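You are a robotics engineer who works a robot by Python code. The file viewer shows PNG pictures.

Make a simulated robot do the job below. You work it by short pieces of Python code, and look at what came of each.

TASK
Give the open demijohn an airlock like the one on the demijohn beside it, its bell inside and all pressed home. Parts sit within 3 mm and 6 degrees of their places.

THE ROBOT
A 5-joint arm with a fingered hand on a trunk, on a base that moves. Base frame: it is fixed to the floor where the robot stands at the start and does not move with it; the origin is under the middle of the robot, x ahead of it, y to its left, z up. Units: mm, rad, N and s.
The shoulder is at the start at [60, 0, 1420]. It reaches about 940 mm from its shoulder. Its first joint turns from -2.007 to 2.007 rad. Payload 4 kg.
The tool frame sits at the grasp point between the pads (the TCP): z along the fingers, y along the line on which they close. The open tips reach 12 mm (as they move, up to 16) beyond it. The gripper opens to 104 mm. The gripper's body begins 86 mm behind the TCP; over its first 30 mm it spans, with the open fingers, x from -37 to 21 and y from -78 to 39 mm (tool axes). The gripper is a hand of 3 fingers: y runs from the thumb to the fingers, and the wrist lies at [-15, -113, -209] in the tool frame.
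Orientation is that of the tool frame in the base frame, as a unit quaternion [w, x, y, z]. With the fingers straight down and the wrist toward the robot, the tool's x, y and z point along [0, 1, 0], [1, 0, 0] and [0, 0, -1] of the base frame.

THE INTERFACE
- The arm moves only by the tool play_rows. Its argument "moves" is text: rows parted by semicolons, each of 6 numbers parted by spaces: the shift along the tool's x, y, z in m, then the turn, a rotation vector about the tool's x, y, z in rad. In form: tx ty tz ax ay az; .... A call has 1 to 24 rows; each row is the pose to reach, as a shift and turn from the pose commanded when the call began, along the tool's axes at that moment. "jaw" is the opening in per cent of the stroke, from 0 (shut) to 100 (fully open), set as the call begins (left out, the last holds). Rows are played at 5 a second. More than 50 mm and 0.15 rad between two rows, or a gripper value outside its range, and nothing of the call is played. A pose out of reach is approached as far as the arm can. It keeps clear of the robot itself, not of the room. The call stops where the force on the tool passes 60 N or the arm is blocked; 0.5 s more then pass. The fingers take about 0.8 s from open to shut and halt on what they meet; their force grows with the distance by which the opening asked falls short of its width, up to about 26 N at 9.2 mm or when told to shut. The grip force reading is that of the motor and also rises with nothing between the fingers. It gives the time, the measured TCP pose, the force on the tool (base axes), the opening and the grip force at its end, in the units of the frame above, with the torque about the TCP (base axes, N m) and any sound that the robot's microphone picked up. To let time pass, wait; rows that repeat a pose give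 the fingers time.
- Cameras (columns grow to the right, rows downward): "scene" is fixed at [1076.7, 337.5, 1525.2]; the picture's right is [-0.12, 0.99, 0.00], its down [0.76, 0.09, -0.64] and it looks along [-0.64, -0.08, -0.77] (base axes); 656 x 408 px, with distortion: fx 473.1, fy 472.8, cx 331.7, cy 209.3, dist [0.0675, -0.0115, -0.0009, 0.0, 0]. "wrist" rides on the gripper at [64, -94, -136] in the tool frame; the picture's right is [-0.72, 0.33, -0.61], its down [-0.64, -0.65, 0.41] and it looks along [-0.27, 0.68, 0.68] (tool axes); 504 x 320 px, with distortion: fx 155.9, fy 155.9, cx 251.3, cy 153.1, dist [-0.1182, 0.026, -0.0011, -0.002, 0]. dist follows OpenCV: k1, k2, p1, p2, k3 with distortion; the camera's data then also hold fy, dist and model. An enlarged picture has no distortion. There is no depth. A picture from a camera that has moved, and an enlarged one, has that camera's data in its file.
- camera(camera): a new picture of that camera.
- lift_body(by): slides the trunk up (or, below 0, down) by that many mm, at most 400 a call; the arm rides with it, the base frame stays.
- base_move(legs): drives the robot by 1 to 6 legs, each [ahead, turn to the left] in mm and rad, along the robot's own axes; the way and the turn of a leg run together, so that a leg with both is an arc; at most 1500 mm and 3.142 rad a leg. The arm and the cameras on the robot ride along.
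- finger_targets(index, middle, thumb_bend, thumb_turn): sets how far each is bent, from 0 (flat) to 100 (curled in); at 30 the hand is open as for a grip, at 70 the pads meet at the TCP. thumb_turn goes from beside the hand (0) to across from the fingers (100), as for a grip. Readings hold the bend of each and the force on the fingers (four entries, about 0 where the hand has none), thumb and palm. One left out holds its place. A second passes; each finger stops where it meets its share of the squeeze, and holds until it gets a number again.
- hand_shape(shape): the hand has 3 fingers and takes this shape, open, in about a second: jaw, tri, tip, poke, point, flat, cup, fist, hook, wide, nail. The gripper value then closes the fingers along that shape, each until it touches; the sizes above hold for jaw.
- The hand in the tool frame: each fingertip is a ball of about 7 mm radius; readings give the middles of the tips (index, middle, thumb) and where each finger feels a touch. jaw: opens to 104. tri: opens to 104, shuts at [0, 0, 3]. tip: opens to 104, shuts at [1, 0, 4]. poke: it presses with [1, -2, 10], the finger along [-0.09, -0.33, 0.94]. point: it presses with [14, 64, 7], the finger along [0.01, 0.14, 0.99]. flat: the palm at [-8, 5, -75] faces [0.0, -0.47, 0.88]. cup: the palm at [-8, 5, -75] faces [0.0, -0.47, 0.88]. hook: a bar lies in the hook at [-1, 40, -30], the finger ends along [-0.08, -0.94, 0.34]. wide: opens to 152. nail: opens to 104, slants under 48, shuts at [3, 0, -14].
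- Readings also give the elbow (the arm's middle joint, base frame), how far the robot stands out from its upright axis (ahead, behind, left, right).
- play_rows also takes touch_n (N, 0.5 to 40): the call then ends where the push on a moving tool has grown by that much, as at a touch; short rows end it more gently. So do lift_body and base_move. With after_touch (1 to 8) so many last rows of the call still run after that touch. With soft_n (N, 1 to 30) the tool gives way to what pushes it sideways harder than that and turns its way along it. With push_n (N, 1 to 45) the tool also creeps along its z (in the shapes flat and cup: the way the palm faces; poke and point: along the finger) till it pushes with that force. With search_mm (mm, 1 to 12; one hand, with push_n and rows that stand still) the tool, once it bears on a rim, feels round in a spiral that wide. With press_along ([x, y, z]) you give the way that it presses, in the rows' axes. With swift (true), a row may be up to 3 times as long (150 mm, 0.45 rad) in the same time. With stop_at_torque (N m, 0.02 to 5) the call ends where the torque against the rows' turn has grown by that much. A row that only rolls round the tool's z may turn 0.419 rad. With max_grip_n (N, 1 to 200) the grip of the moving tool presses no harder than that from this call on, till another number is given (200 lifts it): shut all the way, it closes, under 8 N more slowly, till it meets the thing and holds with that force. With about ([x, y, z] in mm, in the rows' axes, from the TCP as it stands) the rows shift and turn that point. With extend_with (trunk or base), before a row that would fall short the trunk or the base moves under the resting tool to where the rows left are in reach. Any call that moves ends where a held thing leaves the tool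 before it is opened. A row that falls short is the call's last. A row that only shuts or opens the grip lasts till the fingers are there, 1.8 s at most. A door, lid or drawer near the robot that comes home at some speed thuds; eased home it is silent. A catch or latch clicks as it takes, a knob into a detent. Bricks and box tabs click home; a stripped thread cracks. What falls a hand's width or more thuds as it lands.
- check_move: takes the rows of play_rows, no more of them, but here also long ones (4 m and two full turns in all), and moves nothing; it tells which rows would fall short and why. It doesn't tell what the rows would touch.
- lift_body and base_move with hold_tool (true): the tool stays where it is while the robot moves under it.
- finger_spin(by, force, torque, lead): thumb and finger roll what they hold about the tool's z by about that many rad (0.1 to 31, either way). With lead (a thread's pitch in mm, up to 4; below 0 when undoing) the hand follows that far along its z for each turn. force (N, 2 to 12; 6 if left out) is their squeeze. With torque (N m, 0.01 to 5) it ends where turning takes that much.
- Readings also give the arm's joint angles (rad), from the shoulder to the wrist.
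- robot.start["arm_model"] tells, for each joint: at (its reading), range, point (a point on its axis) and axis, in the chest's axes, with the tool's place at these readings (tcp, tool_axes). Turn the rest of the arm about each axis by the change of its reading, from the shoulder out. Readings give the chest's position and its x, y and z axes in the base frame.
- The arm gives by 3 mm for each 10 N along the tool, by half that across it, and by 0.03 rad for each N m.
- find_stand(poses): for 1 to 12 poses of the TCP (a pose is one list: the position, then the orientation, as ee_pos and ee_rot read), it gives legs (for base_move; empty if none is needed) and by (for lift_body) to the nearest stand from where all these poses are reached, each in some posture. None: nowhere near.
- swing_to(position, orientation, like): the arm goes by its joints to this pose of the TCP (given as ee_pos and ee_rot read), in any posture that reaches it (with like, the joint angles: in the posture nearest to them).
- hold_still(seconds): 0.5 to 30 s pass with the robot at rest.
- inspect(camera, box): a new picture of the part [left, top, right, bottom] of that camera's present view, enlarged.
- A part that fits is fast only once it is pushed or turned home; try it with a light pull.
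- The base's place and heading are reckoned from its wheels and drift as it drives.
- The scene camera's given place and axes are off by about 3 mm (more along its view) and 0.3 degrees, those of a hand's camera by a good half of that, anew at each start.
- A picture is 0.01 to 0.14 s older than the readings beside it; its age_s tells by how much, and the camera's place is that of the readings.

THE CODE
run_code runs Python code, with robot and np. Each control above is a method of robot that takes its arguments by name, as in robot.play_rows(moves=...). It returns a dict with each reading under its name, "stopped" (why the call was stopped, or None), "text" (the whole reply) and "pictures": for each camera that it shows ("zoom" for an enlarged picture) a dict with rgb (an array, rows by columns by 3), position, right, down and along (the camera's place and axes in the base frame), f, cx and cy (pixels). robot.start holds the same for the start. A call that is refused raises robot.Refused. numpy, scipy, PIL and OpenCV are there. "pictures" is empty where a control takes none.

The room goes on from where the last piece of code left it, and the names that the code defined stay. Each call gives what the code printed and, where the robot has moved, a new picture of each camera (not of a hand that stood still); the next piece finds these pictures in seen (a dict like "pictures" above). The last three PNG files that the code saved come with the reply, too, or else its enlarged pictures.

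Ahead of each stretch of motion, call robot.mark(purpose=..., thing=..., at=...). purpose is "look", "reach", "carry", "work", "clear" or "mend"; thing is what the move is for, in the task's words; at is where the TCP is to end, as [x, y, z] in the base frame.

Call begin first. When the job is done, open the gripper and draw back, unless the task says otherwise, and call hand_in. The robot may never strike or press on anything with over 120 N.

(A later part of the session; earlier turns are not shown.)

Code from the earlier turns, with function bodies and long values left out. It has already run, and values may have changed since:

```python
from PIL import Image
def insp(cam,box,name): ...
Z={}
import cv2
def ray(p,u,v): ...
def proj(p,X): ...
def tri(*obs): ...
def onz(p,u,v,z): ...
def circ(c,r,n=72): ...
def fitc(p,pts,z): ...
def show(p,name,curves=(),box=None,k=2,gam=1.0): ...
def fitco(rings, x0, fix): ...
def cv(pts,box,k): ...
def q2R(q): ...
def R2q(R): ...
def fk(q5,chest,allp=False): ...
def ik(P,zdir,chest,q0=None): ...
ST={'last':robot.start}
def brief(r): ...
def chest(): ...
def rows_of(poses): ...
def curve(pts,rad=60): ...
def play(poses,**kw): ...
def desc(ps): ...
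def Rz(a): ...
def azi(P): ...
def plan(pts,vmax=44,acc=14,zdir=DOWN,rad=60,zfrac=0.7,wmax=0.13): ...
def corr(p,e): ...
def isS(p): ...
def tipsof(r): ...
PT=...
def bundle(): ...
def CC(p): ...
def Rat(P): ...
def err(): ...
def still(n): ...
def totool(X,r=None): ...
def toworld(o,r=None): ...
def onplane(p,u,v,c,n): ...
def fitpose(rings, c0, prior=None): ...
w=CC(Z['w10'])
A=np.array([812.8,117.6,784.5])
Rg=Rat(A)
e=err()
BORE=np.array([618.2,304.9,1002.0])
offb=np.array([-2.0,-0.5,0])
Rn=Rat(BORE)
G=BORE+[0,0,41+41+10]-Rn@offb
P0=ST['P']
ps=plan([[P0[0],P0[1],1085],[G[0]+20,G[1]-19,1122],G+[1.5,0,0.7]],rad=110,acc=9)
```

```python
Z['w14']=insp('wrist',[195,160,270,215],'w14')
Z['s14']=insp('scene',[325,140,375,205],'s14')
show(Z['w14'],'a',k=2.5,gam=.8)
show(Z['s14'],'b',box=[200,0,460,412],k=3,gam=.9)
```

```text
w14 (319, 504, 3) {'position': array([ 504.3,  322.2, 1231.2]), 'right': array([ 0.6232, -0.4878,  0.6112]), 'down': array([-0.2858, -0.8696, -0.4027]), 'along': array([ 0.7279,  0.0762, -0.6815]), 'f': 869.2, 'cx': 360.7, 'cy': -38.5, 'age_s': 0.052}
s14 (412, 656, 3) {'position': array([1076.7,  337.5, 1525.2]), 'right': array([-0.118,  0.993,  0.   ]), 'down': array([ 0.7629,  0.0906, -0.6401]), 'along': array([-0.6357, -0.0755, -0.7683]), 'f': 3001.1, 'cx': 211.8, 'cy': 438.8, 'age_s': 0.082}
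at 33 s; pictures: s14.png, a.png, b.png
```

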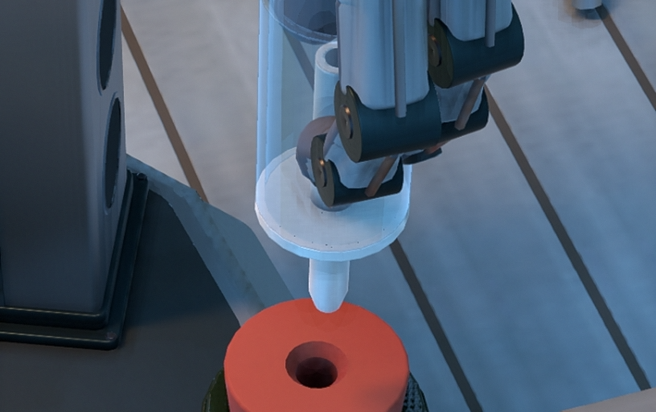

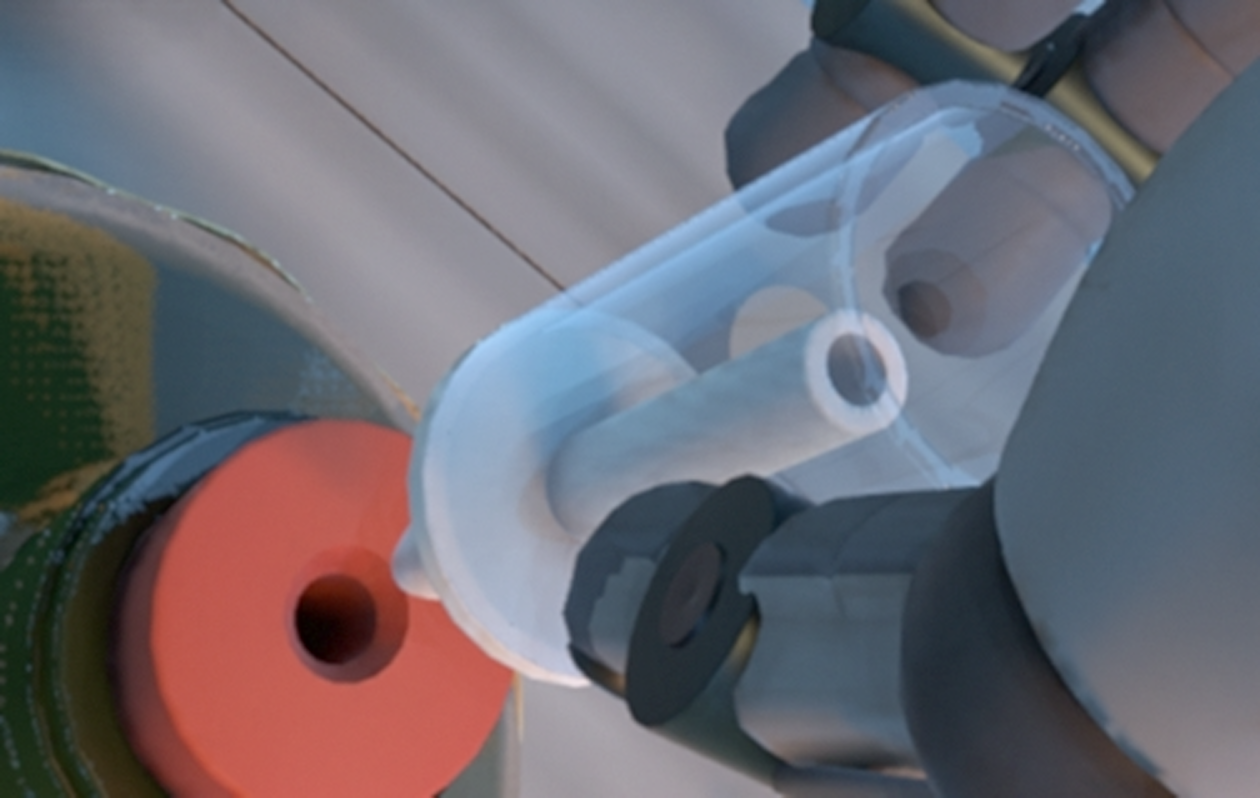

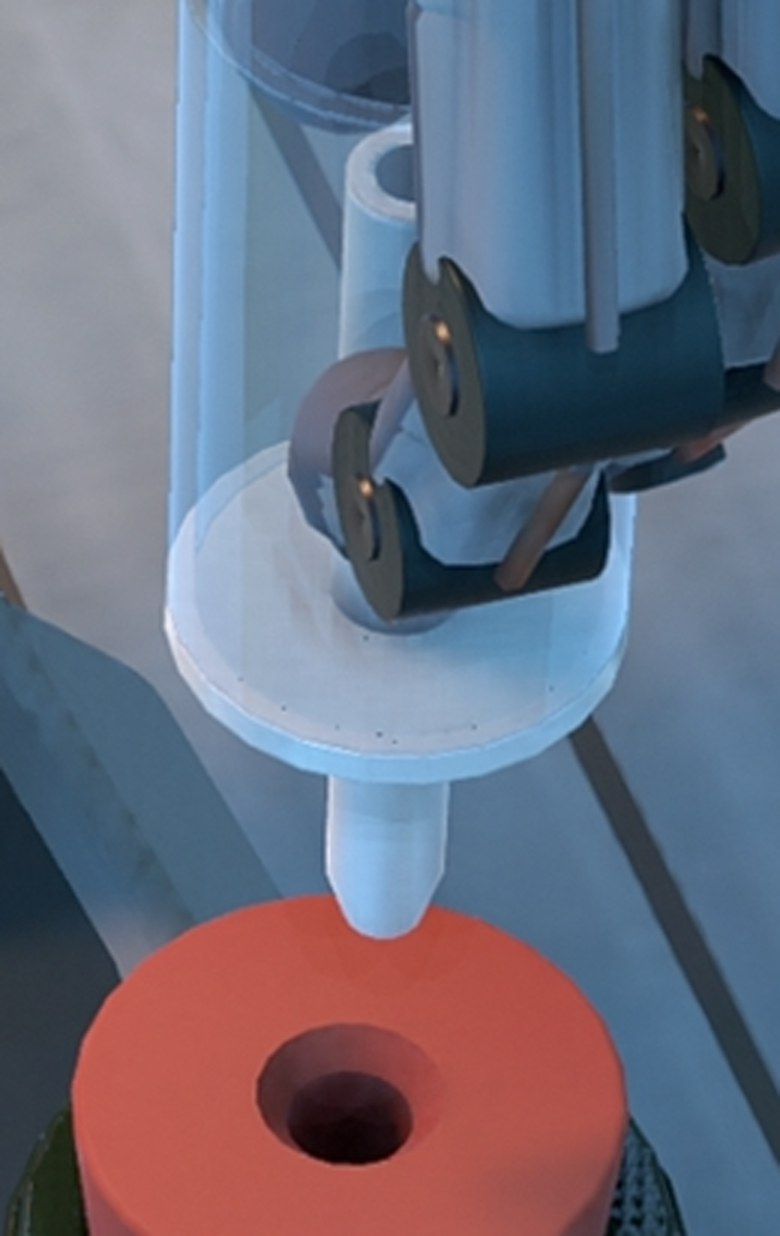

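```python
w,sc=CC(Z['w14']),CC(Z['s14'])
def W_(u,v): return (w,*cv([(u,v)],[0,0],2.5)[0])
def S_(u,v): return (sc,*cv([(u,v)],[200,0],3)[0])
bore,e=tri(W_(347,615),S_(350,1093));print('bore',bore,e)
tip,e=tri(W_(414,563),S_(384,912));print('tip',tip,e)
top,e=tri(W_(856,371),S_(410,171));print('tube top',top,e)
ax=(top-tip)/np.linalg.norm(top-tip);print(ax,np.linalg.norm(top-tip),np.degrees(np.arccos(ax[2])))
c,n=fitpose([(w,cv([(965,81),(1050,100),(1125,180),(890,105),(840,180),(830,270),(850,370),(900,450)],[0,0],2.5),0,17),
(w,cv([(450,380),(418,430),(408,490),(420,560),(460,630),(520,675),(570,686)],[0,0],2.5),64,17.2),
(w,cv([(850,310),(890,332),(906,380),(895,420),(865,433),(825,412),(805,365),(818,325)],[0,0],2.5),18.4,4.9),
(sc,cv([(166,625),(185,690),(240,742),(320,774),(400,784),(500,770),(580,730),(622,670)],[200,0],3),64,17.2),
(sc,cv([(190,30),(230,80),(300,120),(370,133)],[200,0],3),0,17)],top+[0,0,18])
print('bottom',c-64*n,'tip',c-n*(64+31))
```

```text
bore [ 617.7  304.3 1001.8] [0.4, 0.4]
tip [ 616.8  306.6 1021.9] [0.2, 0.2]
tube top [ 616.7  306.7 1098.1] [0.1, 0.1]
[-0.00131233  0.00131233  0.99999828] 76.20013123348272 0.10633645068221938
top [ 616.8  306.6 1117.6] axis [-0.001  0.001  1.   ] tilt 0.1 rms 0.57
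bottom [ 616.82936333  306.54287239 1053.60379113] tip [ 616.85026988  306.52459487 1022.60380356]
at 33 s; pictures: none, as the robot has not moved
```

```python
P0=ST['P'].copy();d=np.array([0.9,-2.3,0])
ps=[(P0+d*min(1,h/8)-[0,0,h],Rat(P0+d)) for h in (4,9,14,19,24,29,34,39,43,47,50,52,54)]
r=play(ps,touch_n=8)
Z['w15']=insp('wrist',[185,145,285,235],'w15')
Z['s15']=insp('scene',[310,150,390,225],'s15')
```

```text
t 35.6 stop None | pos [617.7, 306.4, 1042.2] cmd [ 620.1  304.6 1040.7] z [-0.004 -0.002 -1.   ] F [-3.5, 0.5, 2.2] M [0.01, 0.02, 0.03] open 24.5 grip 20.3 
   tips [[6.5, 17.0, 3.8], [-10.8, 17.4, 3.4], [-0.3, -21.8, 3.3]] ff [12.4, 6.7, 0.0, 0.0, 19.4, 0.1] chest [0.2, 0.3, 1180.3]
   > touch: [[4.4, 13.3, 3.9], [-8.7, 13.4, 3.3], [0.1, -17.2, 3.1]]
   > joints allow a turn about the tool's z of: [0.0, 0.0]
   > heard: snap
w15 (319, 504, 3) {'position': array([ 504.8,  320.7, 1177.7]), 'right': array([ 0.6221, -0.4883,  0.6119]), 'down': array([-0.2878, -0.8695, -0.4014]), 'along': array([ 0.7281,  0.0735, -0.6815]), 'f': 524.6, 'cx': 310.1, 'cy': 27.5, 'age_s': 0.037}
s15 (412, 656, 3) {'position': array([1076.7,  337.5, 1525.2]), 'right': array([-0.118,  0.993,  0.   ]), 'down': array([ 0.7629,  0.0906, -0.6401]), 'along': array([-0.6357, -0.0755, -0.7683]), 'f': 2597.5, 'cx': 227.7, 'cy': 325.3, 'age_s': 0.1}
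at 36 s; pictures: scene, wrist, w15.png, s15.png
```

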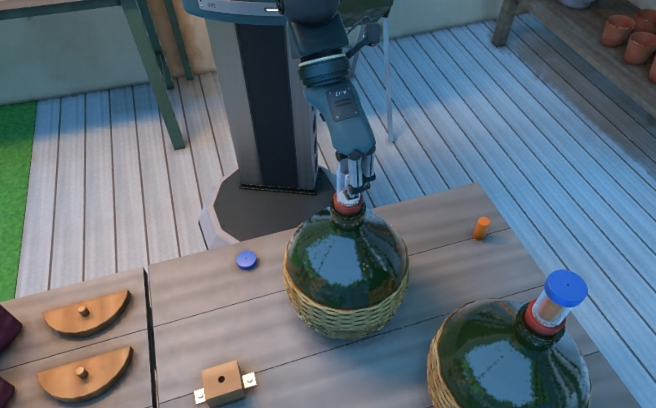

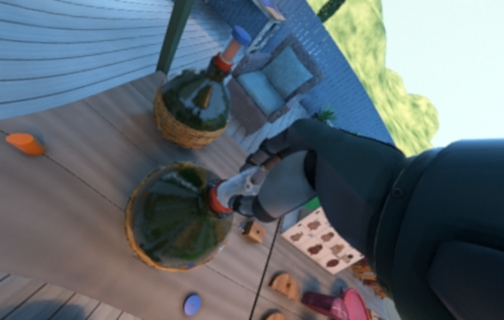

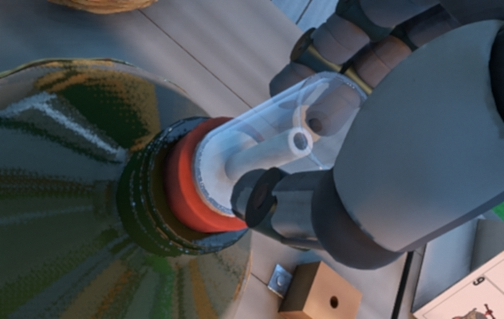

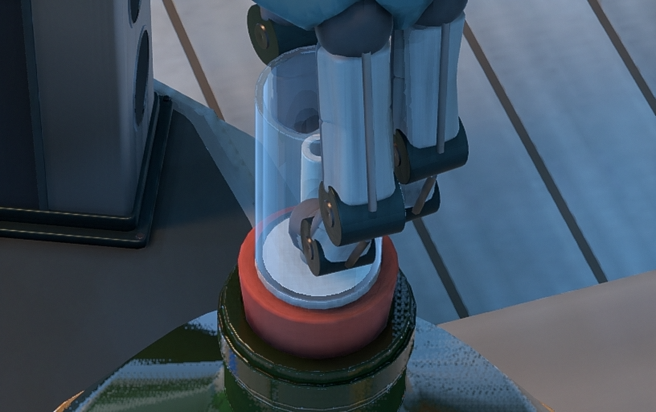

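```python
robot.mark(purpose='work',thing='airlock body',at=[617.7,306.4,1041.5])
P0=ST['P'].copy()+[-1,0,0];Rc=ST['R'].copy()
r=play([(P0-[0,0,h],Rc) for h in (3,6,8,8,8)])
r=play([(P0+[0,0,h],Rc) for h in (-4,0,3.5,3.5,3.5)])
Z['s16']=insp('scene',[310,150,390,225],'s16')
```

```text
t 36.6 stop None | pos [617.6, 306.6, 1042.4] cmd [ 619.1  304.6 1032.7] z [ 0.003  0.001 -1.   ] F [-2.5, 2.0, 15.6] M [-0.05, 0.02, -0.05] open 24.8 grip 20.0 
   tips [[6.5, 17.0, 3.8], [-11.3, 17.8, 3.2], [0.7, -22.3, 3.3]] ff [14.2, 8.6, 0.1, 0.0, 21.4, 0.0] chest [-1.1, 0.2, 1180.2]
   > mean force: [-1.83, 2.0, 16.11]
   > touch: [[4.0, 14.1, 3.8], [-9.4, 13.5, 3.2], [0.2, -17.5, 2.9]]
   > joints allow a turn about the tool's z of: [0.0, 0.0]
t 37.8 stop None | pos [617.3, 304.8, 1042.9] cmd [ 619.1  304.6 1044.2] z [ 0.  0. -1.] F [-0.5, 1.1, 0.6] M [0.0, -0.02, 0.01] open 24.4 grip 19.8 
   tips [[6.5, 17.0, 3.8], [-11.4, 19.3, 4.8], [-1.5, -22.3, 3.8]] ff [12.5, 8.4, 0.0, 0.1, 19.0, 0.0] chest [1.0, 1.4, 1179.1]
   > mean force: [0.32, 0.32, 0.1]
   > touch: [[4.5, 13.9, 3.7], [-9.2, 14.4, 4.3], [-1.7, -17.1, 2.5]]
   > joints allow a turn about the tool's z of: [0.0, 0.0]
   > heard: pop
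s16 (412, 656, 3) {'position': array([1076.7,  337.5, 1525.2]), 'right': array([-0.118,  0.993,  0.   ]), 'down': array([ 0.7629,  0.0906, -0.6401]), 'along': array([-0.6357, -0.0755, -0.7683]), 'f': 2597.5, 'cx': 227.7, 'cy': 325.3, 'age_s': 0.067}
at 38 s; pictures: scene, wrist, s16.png
```

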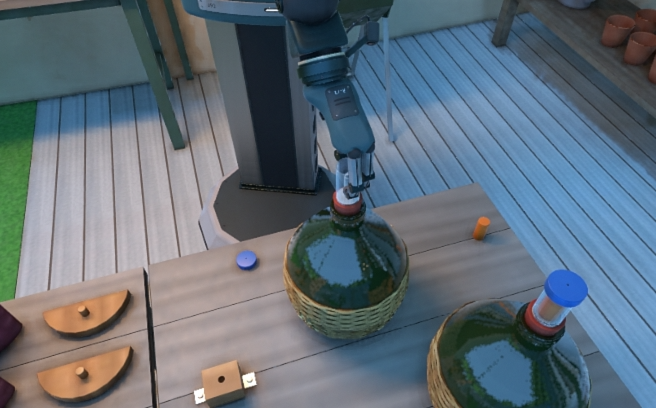

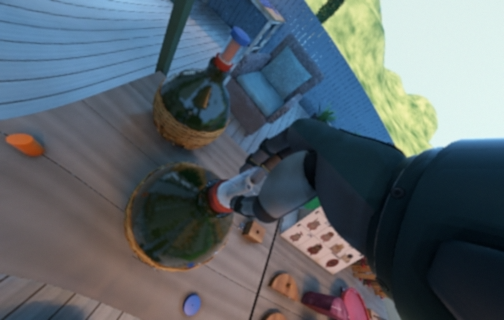

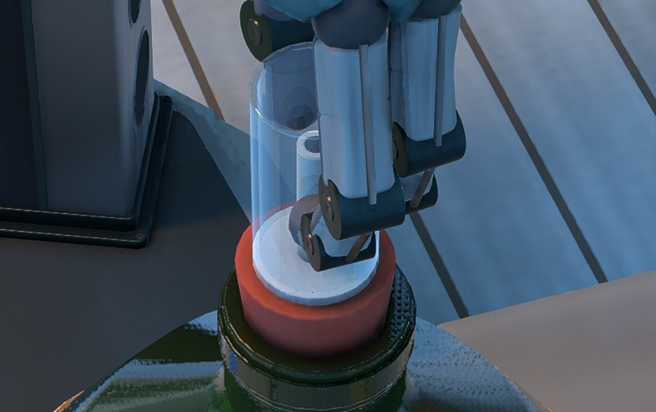

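```python
robot.mark(purpose='mend',thing='bung and airlock body',at=[617.5,306,1041.5])
P0=np.array([618.9,305.7,1042.0]);Rc=ST['R'].copy()
r=play([(P0-[0,0,h],Rc) for h in (0,2,4,7,10,12,13,13,13)])
Z['s17']=insp('scene',[310,150,390,225],'s17')
```

```text
t 39.7 stop None | pos [617.0, 306.0, 1040.7] cmd [ 618.9  305.7 1029. ] z [ 0.009  0.006 -1.   ] F [-2.0, -1.2, 21.8] M [-0.07, 0.07, 0.03] open 25.6 grip 20.4 
   tips [[5.7, 16.0, 2.6], [-11.1, 17.9, 2.9], [-1.0, -22.6, 3.1]] ff [13.6, 8.8, 0.0, 0.0, 23.3, 0.0] chest [-1.3, -0.9, 1178.9]
   > mean force: [-2.02, -1.45, 21.62]
   > touch: [[4.0, 13.3, 2.1], [-8.9, 14.5, 2.6], [-0.5, -18.4, 2.9]]
   > joints allow a turn about the tool's z of: [0.0, 0.0]
s17 (412, 656, 3) {'position': array([1076.7,  337.5, 1525.2]), 'right': array([-0.118,  0.993,  0.   ]), 'down': array([ 0.7629,  0.0906, -0.6401]), 'along': array([-0.6357, -0.0755, -0.7683]), 'f': 2597.5, 'cx': 227.7, 'cy': 325.3, 'age_s': 0.096}
at 40 s; pictures: scene, wrist, s17.png
```

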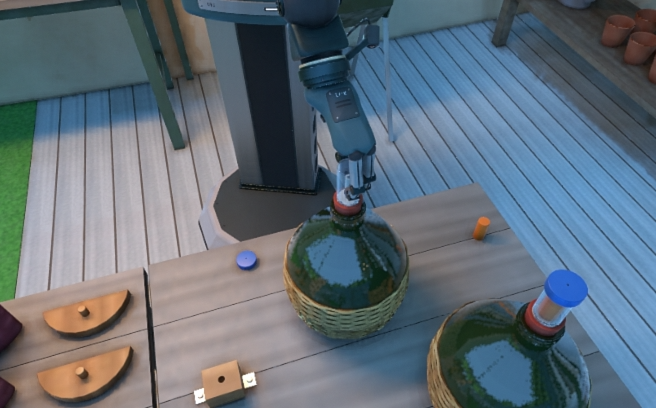

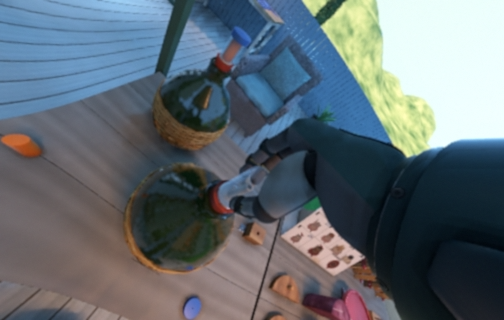

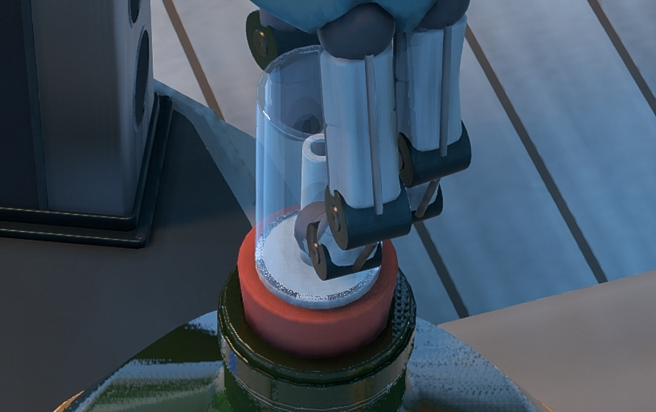

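```python
ims=[cv2.resize(Z[k]['rgb'][180:390,205:425],None,fx=2.6,fy=2.6,interpolation=cv2.INTER_CUBIC) for k in ('s15','s16','s17')]
im=np.hstack(ims);im=(255*(im/255.)**.75).astype(np.uint8)
Image.fromarray(im).save('a.png')
def redmask(p):
    a=p['rgb'].astype(float);return (a[...,0]>1.35*a[...,1])&(a[...,0]>1.25*a[...,2])&(a[...,0]>50)
for k in ('s15','s16','s17'):
    m=redmask(Z[k]);m[:200]=0;m[:,:220]=0;m[:,410:]=0
    print(k,[ (np.where(m[y])[0].min(),np.where(m[y])[0].max()) for y in (250,270,290,310,330)],np.where(m[:,315])[0].max())
print(r['text'])
```

```text
s15 [(np.int64(239), np.int64(394)), (np.int64(238), np.int64(397)), (np.int64(241), np.int64(392)), (np.int64(244), np.int64(386)), (np.int64(258), np.int64(373))] 349
s16 [(np.int64(235), np.int64(392)), (np.int64(235), np.int64(393)), (np.int64(239), np.int64(388)), (np.int64(243), np.int64(382)), (np.int64(258), np.int64(369))] 348
s17 [(np.int64(238), np.int64(394)), (np.int64(237), np.int64(396)), (np.int64(241), np.int64(391)), (np.int64(244), np.int64(385)), (np.int64(258), np.int64(372))] 349
time: 39.7
ee_pos: [617.0, 306.0, 1040.7]
ee_rot: [0.002, 0.52, 0.854, 0.005]
ft_force: [-2.0, -1.2, 21.8]
mean force: [-2.02, -1.45, 21.62]
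moment: [-0.07, 0.07, 0.03]
opening: 25.6
finger_force: 20.4
shape: jaw
bend: [63.0, 62.0, 58.0, 100.0]
finger forces: [13.6, 8.8, 0.0, 0.0, 23.3, 0.0]
fingertips: [[5.7, 16.0, 2.6], [-11.1, 17.9, 2.9], [-1.0, -22.6, 3.1]]
touch: [[4.0, 13.3, 2.1], [-8.9, 14.5, 2.6], [-0.5, -18.4, 2.9]]
joint angles: [-0.48, 0.599, 0.0, 1.644, 0.0, 0.243, 0.002]
elbow: [259.0, 104.0, 1439.3]
joints allow a turn about the tool's z of: [0.0, 0.0]
trunk travel left (down, up): [-693.0, 297.0]
robot x, y, heading: [1.5, -1.1, 0.001]
stands out: [677.0, 286.0, 345.0, 326.0]
chest position: [-1.3, -0.9, 1178.9]
chest axes: [[1.0, -0.0001, 0.0019], [0.0, 1.0, 0.0009], [-0.0019, -0.0009, 1.0]]
at 40 s; pictures: a.png
```

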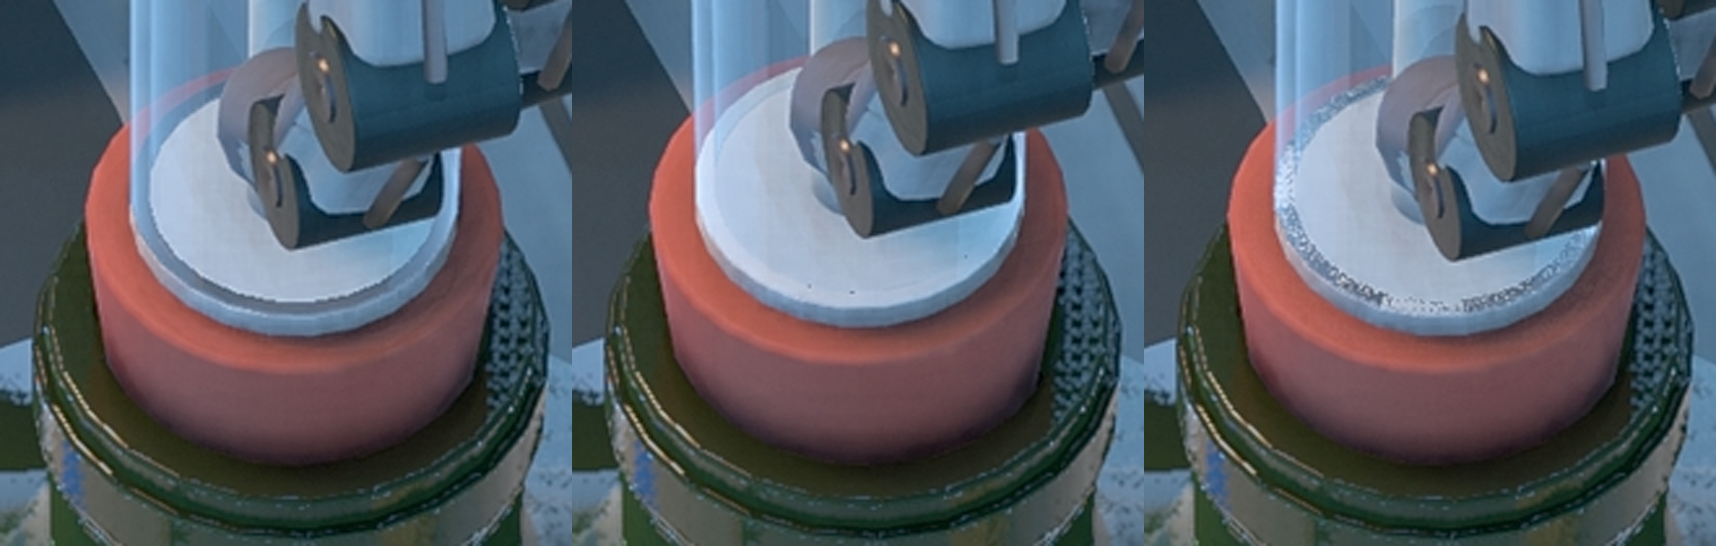

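```python
Rc=ST['R'].copy()
r=play([(np.array([618.6,305.5,z]),Rc) for z in (1034,1038,1040.5,1041.7,1042.5,1042.5,1042.5,1042.5,1042.5)])
Z['s18']=insp('scene',[310,150,390,225],'s18')
def cmpz(keys,box=(205,180,425,390),k=2.6):
    ims=[cv2.resize(Z[q]['rgb'][box[1]:box[3],box[0]:box[2]],None,fx=k,fy=k,interpolation=cv2.INTER_CUBIC) for q in keys]
    Image.fromarray((255*(np.hstack(ims)/255.)**.75).astype(np.uint8)).save('a.png')
cmpz(['s16','s17','s18'])
```

```text
t 41.6 stop None | pos [617.5, 307.1, 1042.1] cmd [ 618.6  305.5 1042.5] z [ 0.001  0.002 -1.   ] F [-0.5, 0.0, 1.0] M [0.01, -0.03, -0.01] open 25.1 grip 19.6 
   tips [[5.9, 16.5, 4.1], [-11.1, 17.9, 2.9], [0.2, -22.4, 3.2]] ff [13.3, 7.5, 0.1, 0.0, 18.3, 0.1] chest [-1.1, -0.9, 1179.6]
   > mean force: [-0.1, 0.38, 0.28]
   > touch: [[3.5, 12.9, 4.5], [-9.0, 14.0, 3.2], [0.0, -18.5, 3.2]]
   > joints allow a turn about the tool's z of: [0.0, 0.0]
s18 (412, 656, 3) {'position': array([1076.7,  337.5, 1525.2]), 'right': array([-0.118,  0.993,  0.   ]), 'down': array([ 0.7629,  0.0906, -0.6401]), 'along': array([-0.6357, -0.0755, -0.7683]), 'f': 2597.5, 'cx': 227.7, 'cy': 325.3, 'age_s': 0.057}
at 42 s; pictures: scene, wrist, s18.png, a.png
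```

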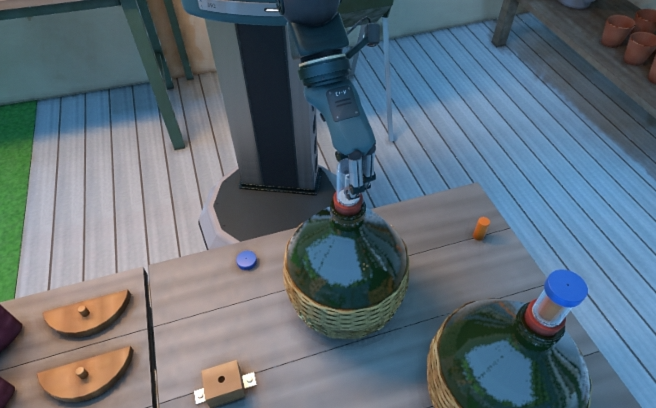

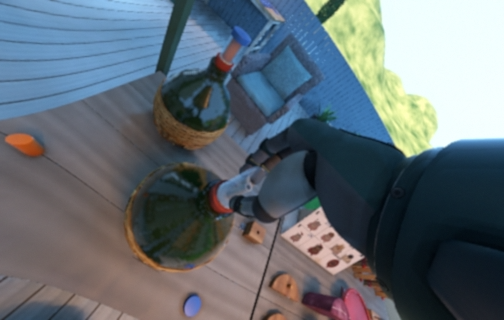

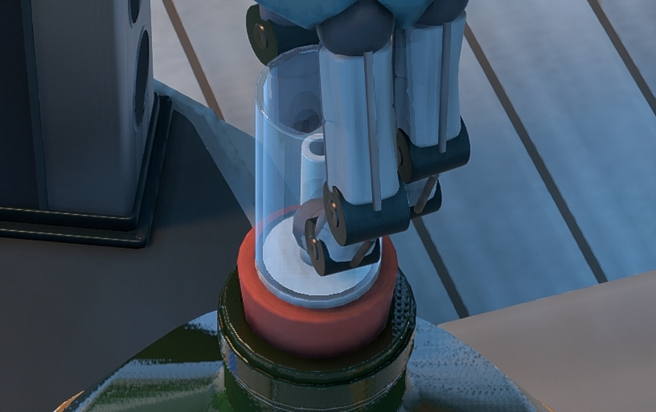

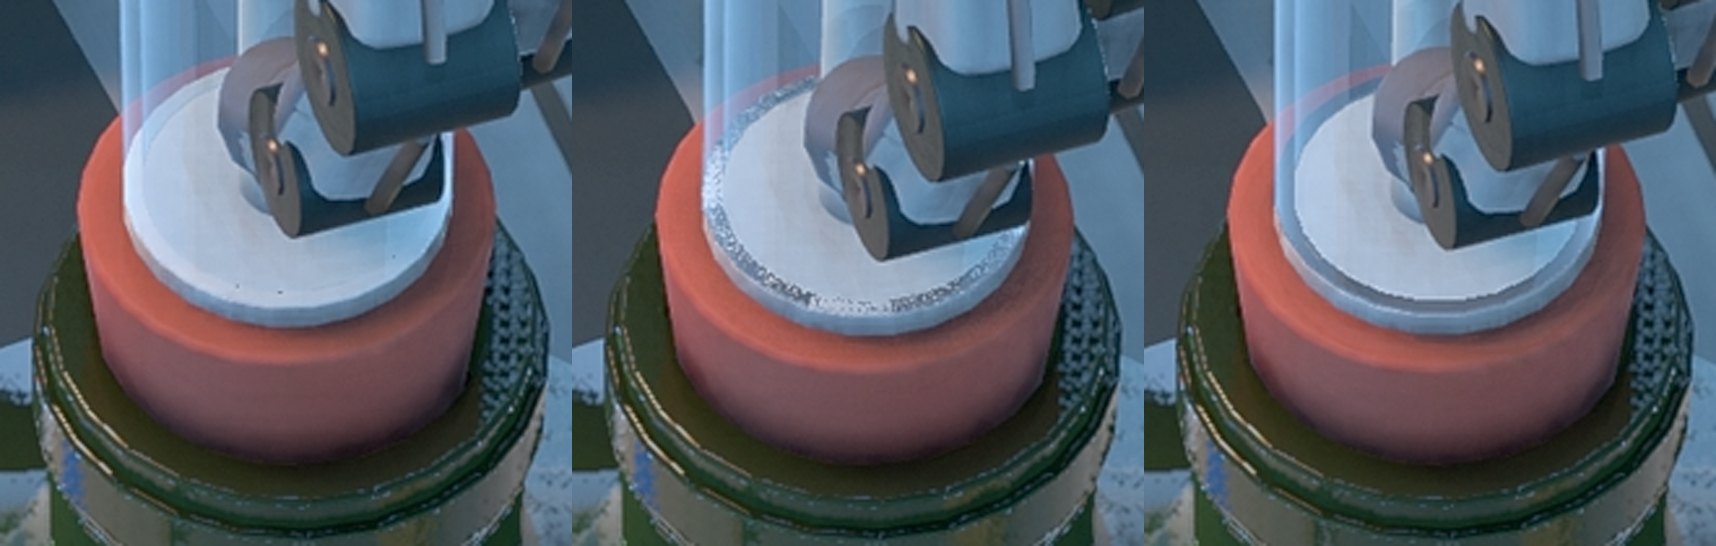

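```python
r=play([(np.array([618.6,305.5,z]),Rc) for z in (1043.1,1043.6,1043.6,1043.6,1043.6,1043.6)])
Z['s19']=insp('scene',[310,150,390,225],'s19')
cmpz(['s16','s18','s19'])
```

```text
t 42.9 stop None | pos [618.0, 305.8, 1043.4] cmd [ 618.6  305.5 1043.6] z [-0.002  0.001 -1.   ] F [0.1, 0.3, 1.4] M [0.01, 0.0, 0.0] open 25.0 grip 19.5 
   tips [[5.9, 16.5, 4.1], [-11.1, 17.9, 2.9], [-0.4, -23.3, 2.8]] ff [12.8, 7.7, 0.0, 0.1, 18.6, 0.1] chest [-1.1, -0.9, 1179.6]
   > mean force: [-0.04, 0.33, 0.26]
   > touch: [[4.0, 12.8, 4.0], [-9.0, 14.1, 2.7], [-0.7, -18.2, 3.0]]
   > joints allow a turn about the tool's z of: [0.0, 0.0]
s19 (412, 656, 3) {'position': array([1076.7,  337.5, 1525.2]), 'right': array([-0.118,  0.993,  0.   ]), 'down': array([ 0.7629,  0.0906, -0.6401]), 'along': array([-0.6357, -0.0755, -0.7683]), 'f': 2597.5, 'cx': 227.7, 'cy': 325.3, 'age_s': 0.087}
at 43 s; pictures: scene, wrist, s19.png, a.png
```

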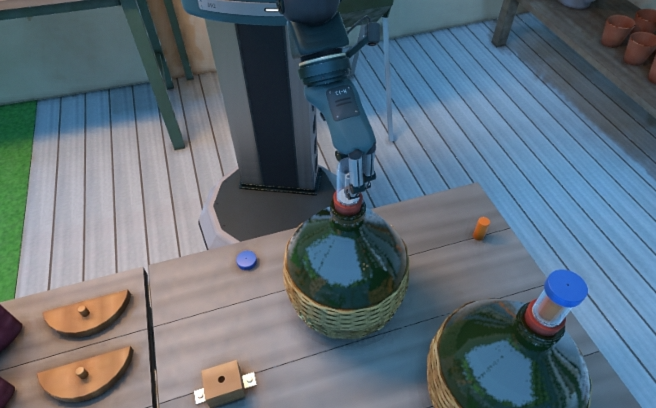

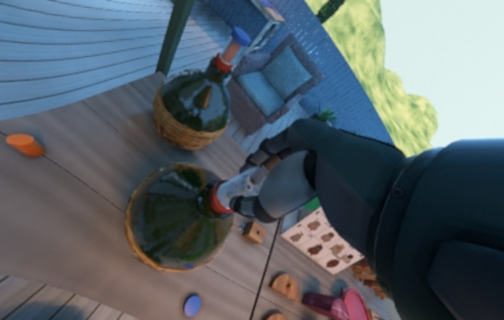

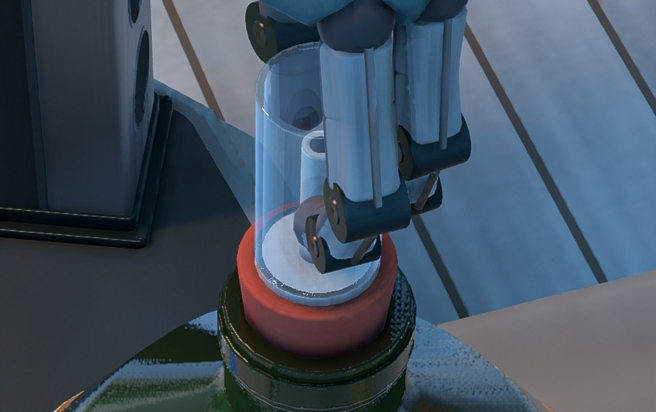

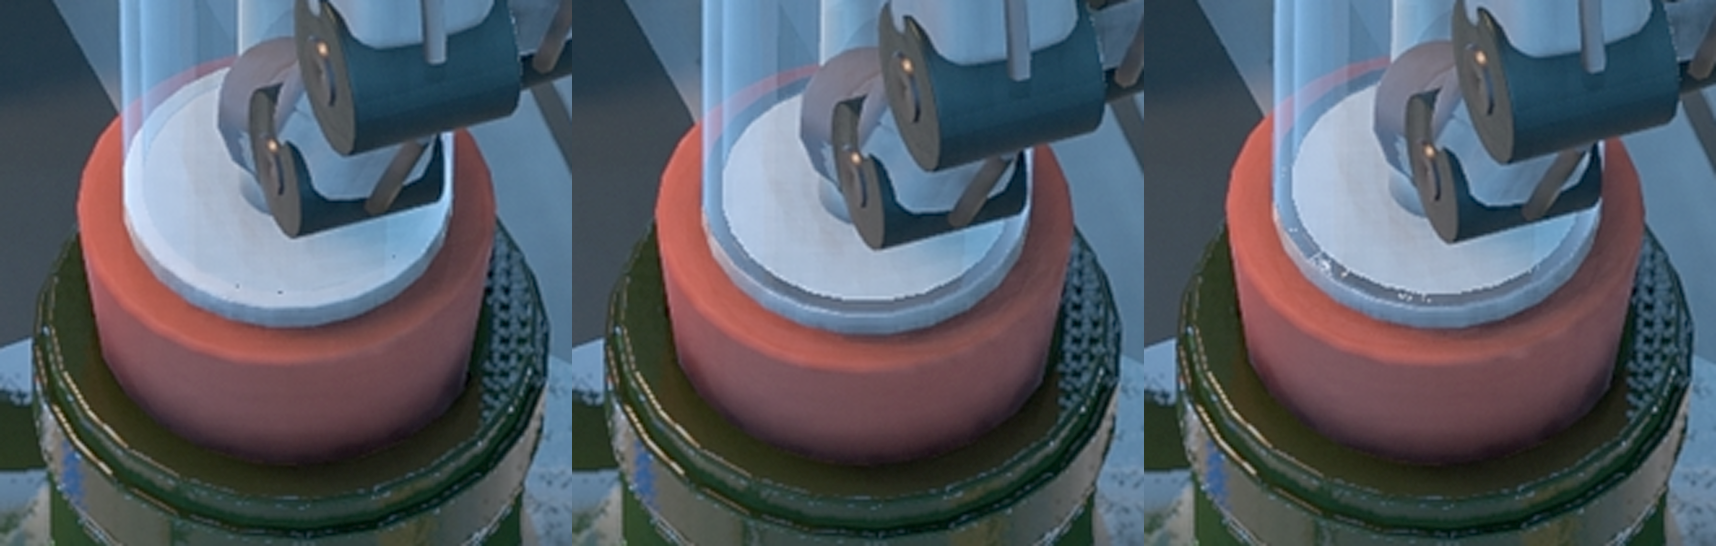

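```python
xy=[618.9,305.5]
r=play([(np.array([*xy,z]),Rc) for z in (1047,1053,1059,1063,1064)])
Z['s20']=insp('scene',[310,150,390,225],'s20')
Z['w20']=insp('wrist',[185,145,285,235],'w20')
```

```text
t 44.1 stop None | pos [617.4, 306.2, 1063.3] cmd [ 618.9  305.5 1064. ] z [-0.002  0.001 -1.   ] F [-0.5, -0.7, -0.7] M [0.02, -0.02, 0.01] open 25.0 grip 20.3 
   tips [[5.9, 16.5, 4.1], [-11.0, 19.6, 2.7], [-0.4, -23.3, 2.8]] ff [12.7, 7.8, 0.1, 0.1, 18.5, 0.1] chest [-1.0, -0.9, 1179.6]
   > touch: [[4.4, 13.6, 4.3], [-8.9, 15.1, 3.7], [-1.2, -18.2, 3.1]]
   > joints allow a turn about the tool's z of: [0.0, 0.0]
s20 (412, 656, 3) {'position': array([1076.7,  337.5, 1525.2]), 'right': array([-0.118,  0.993,  0.   ]), 'down': array([ 0.7629,  0.0906, -0.6401]), 'along': array([-0.6357, -0.0755, -0.7683]), 'f': 2597.5, 'cx': 227.7, 'cy': 325.3, 'age_s': 0.083}
w20 (319, 504, 3) {'position': array([ 504.6,  322. , 1199.1]), 'right': array([ 0.6221, -0.4895,  0.6111]), 'down': array([-0.2859, -0.8685, -0.4048]), 'along': array([ 0.729 ,  0.0771, -0.6802]), 'f': 524.6, 'cx': 310.1, 'cy': 27.5, 'age_s': 0.054}
at 44 s; pictures: scene, wrist, s20.png, w20.png
```

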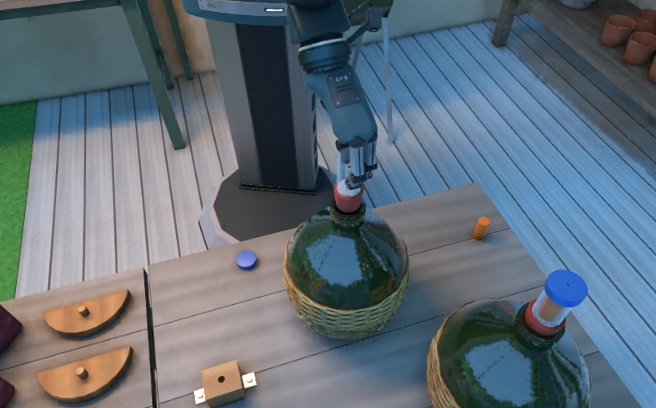

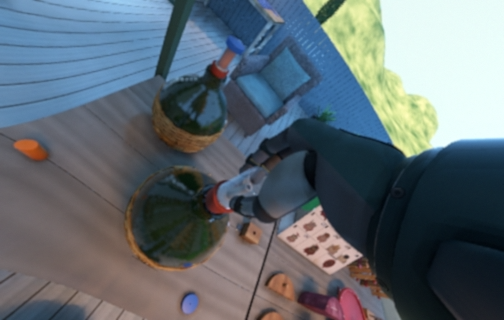

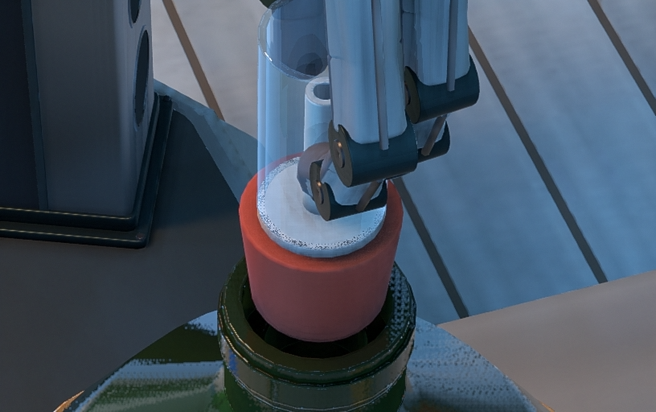

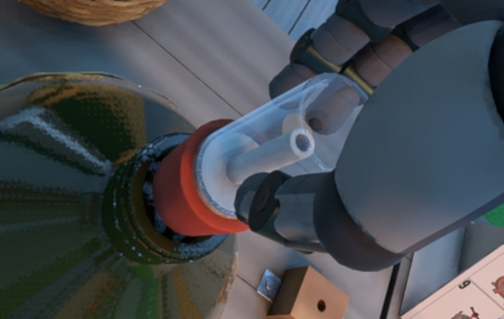

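```python
r=play([(np.array([*xy,z]),Rc) for z in (1061,1056,1051,1047,1044,1042,1040,1038,1036,1034,1033,1033,1033)])
Z['s21']=insp('scene',[310,150,390,225],'s21')
```

```text
t 46.8 stop None | pos [617.4, 306.7, 1040.6] cmd [ 618.9  305.5 1033. ] z [ 0.005  0.004 -1.   ] F [-1.4, -0.8, 14.3] M [-0.06, 0.03, 0.01] open 25.1 grip 19.5 
   tips [[6.3, 16.0, 2.7], [-11.3, 18.7, 2.8], [-0.4, -23.3, 2.8]] ff [13.2, 8.5, 0.0, 0.0, 21.4, 0.0] chest [-2.5, -1.3, 1179.4]
   > mean force: [-1.97, -0.84, 15.05]
   > touch: [[4.4, 12.7, 2.9], [-9.6, 14.2, 2.9], [-0.9, -18.3, 2.8]]
   > joints allow a turn about the tool's z of: [0.0, 0.0]
s21 (412, 656, 3) {'position': array([1076.7,  337.5, 1525.2]), 'right': array([-0.118,  0.993,  0.   ]), 'down': array([ 0.7629,  0.0906, -0.6401]), 'along': array([-0.6357, -0.0755, -0.7683]), 'f': 2597.5, 'cx': 227.7, 'cy': 325.3, 'age_s': 0.043}
at 47 s; pictures: scene, wrist, s21.png
```

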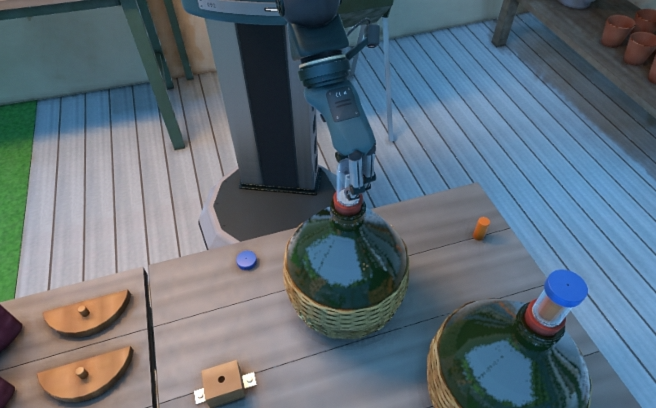

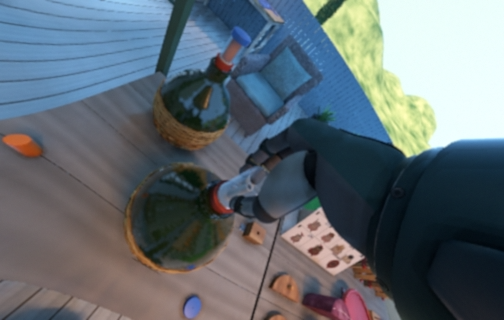

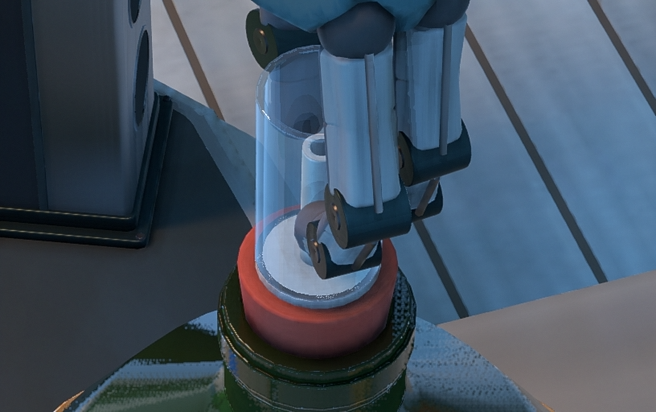

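```python
r=play([(np.array([618.6,305.5,z]),Rc) for z in (1037,1040,1041.7,1042.6,1043.3,1043.3,1043.3,1043.3,1043.3)])
Z['s22']=insp('scene',[310,150,390,225],'s22')
Z['s22b']=insp('scene',[290,60,410,225],'s22b')
cmpz(['s15','s21','s22'])
```

```text
t 48.7 stop None | pos [617.8, 307.9, 1044.5] cmd [ 618.6  305.5 1043.3] z [-0.002  0.004 -1.   ] F [0.4, 0.0, 0.3] M [0.01, -0.01, 0.0] open 24.9 grip 19.7 
   tips [[6.3, 17.1, 4.2], [-10.6, 18.7, 2.8], [-0.4, -23.3, 2.8]] ff [13.0, 7.9, 0.0, 0.0, 18.7, 0.1] chest [0.0, -0.4, 1178.5]
   > mean force: [0.17, 0.22, -0.33]
   > touch: [[3.7, 13.1, 4.0], [-7.9, 14.6, 2.9], [-1.1, -18.8, 3.4]]
   > joints allow a turn about the tool's z of: [0.0, 0.0]
s22 (412, 656, 3) {'position': array([1076.7,  337.5, 1525.2]), 'right': array([-0.118,  0.993,  0.   ]), 'down': array([ 0.7629,  0.0906, -0.6401]), 'along': array([-0.6357, -0.0755, -0.7683]), 'f': 2597.5, 'cx': 227.7, 'cy': 325.3, 'age_s': 0.071}
s22b (412, 656, 3) {'position': array([1076.7,  337.5, 1525.2]), 'right': array([-0.118,  0.993,  0.   ]), 'down': array([ 0.7629,  0.0906, -0.6401]), 'along': array([-0.6357, -0.0755, -0.7683]), 'f': 1187.4, 'cx': 282.2, 'cy': 372.1, 'age_s': 0.071}
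at 49 s; pictures: scene, wrist, s22.png, s22b.png, a.png
```

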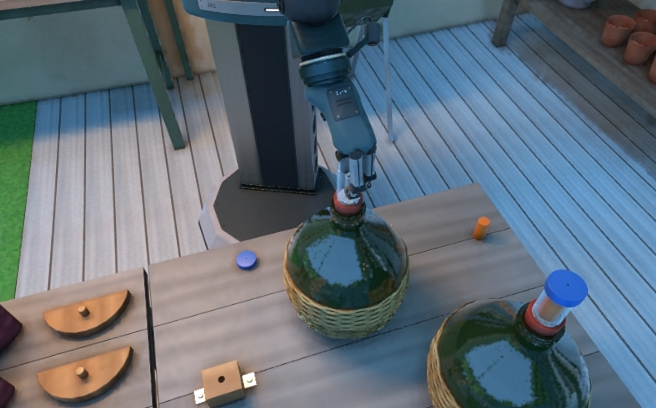

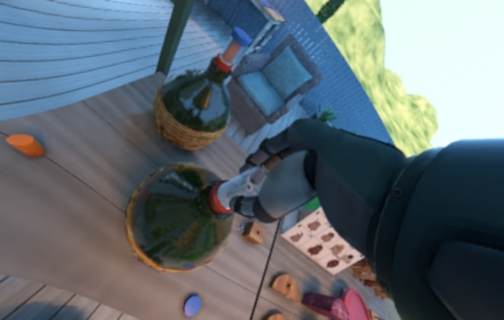

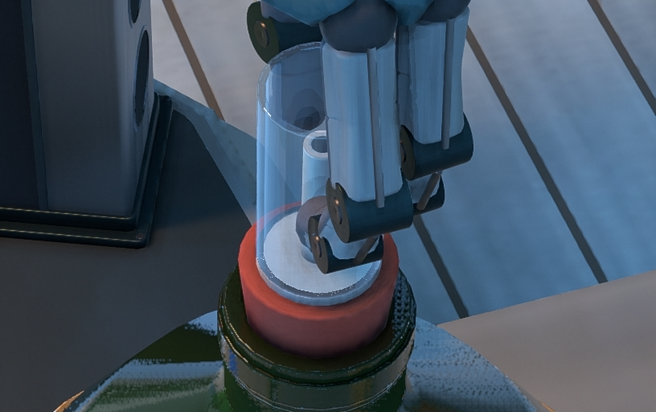

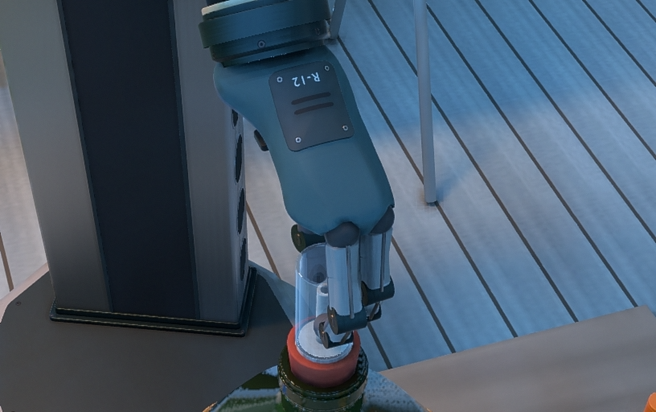

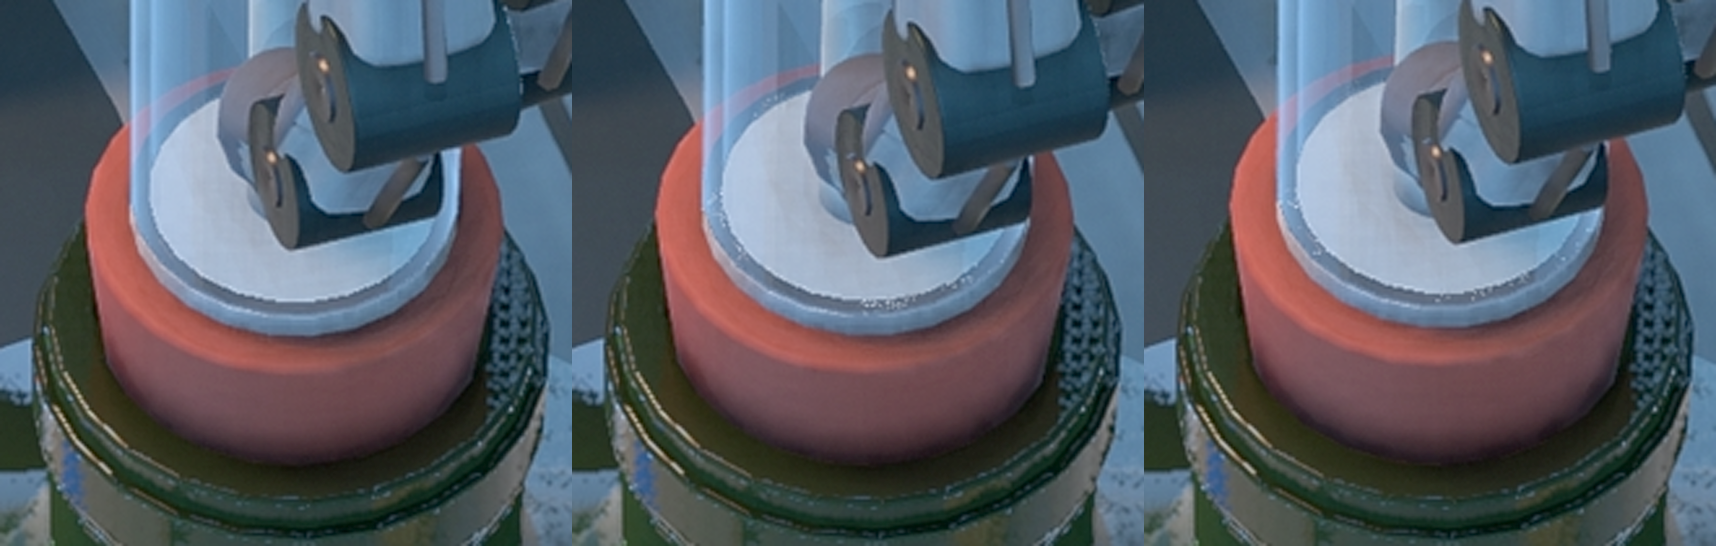

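```python
r=play([(np.array([618.6,305.3,z]),Rc) for z in (1041.8,1041.0)])
r=play([(np.array([618.6,305.3,z]),Rc) for z in (1041,1041,1038,1032,1026,1021,1018,1017)],jaw=36,touch_n=5)
Z['s23']=insp('scene',[310,150,390,225],'s23')
Z['w23']=insp('wrist',[205,135,305,225],'w23')
```

```text
t 49.4 stop None | pos [616.6, 307.0, 1042.2] cmd [ 618.6  305.3 1041. ] z [ 0.001  0.002 -1.   ] F [-0.4, 1.7, 3.3] M [0.0, 0.02, 0.0] open 25.0 grip 19.7 
   tips [[6.3, 17.1, 4.2], [-12.1, 18.2, 3.1], [-0.4, -23.3, 2.8]] ff [12.4, 7.8, 0.0, 0.0, 19.1, 0.0] chest [-0.3, -0.5, 1178.5]
   > touch: [[3.9, 12.6, 4.0], [-10.0, 13.2, 3.6], [-1.4, -18.0, 2.9]]
   > joints allow a turn about the tool's z of: [0.0, 0.0]
t 52.8 stop None | pos [616.9, 307.4, 1017.8] cmd [ 618.6  305.3 1017. ] z [-0.002  0.004 -1.   ] F [-0.3, 0.4, -0.8] M [0.0, -0.01, 0.01] open 38.4 grip 0.1 
   tips [[6.3, 24.4, 4.0], [-10.8, 26.6, 2.3], [-0.2, -27.2, 2.4]] ff [0.0, 0.0, 0.0, 0.0, 0.0, 0.0] chest [0.1, -0.4, 1178.5]
   > joints allow a turn about the tool's z of: [0.0, 0.0]
s23 (412, 656, 3) {'position': array([1076.7,  337.5, 1525.2]), 'right': array([-0.118,  0.993,  0.   ]), 'down': array([ 0.7629,  0.0906, -0.6401]), 'along': array([-0.6357, -0.0755, -0.7683]), 'f': 2597.5, 'cx': 227.7, 'cy': 325.3, 'age_s': 0.046}
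w23 (319, 504, 3) {'position': array([ 505.1,  321.5, 1151.1]), 'right': array([ 0.6213, -0.4883,  0.6129]), 'down': array([-0.2849, -0.8694, -0.4037]), 'along': array([ 0.73  ,  0.0762, -0.6792]), 'f': 531.2, 'cx': 237.9, 'cy': 62.7, 'age_s': 0.05}
at 53 s; pictures: scene, wrist, s23.png, w23.png
```

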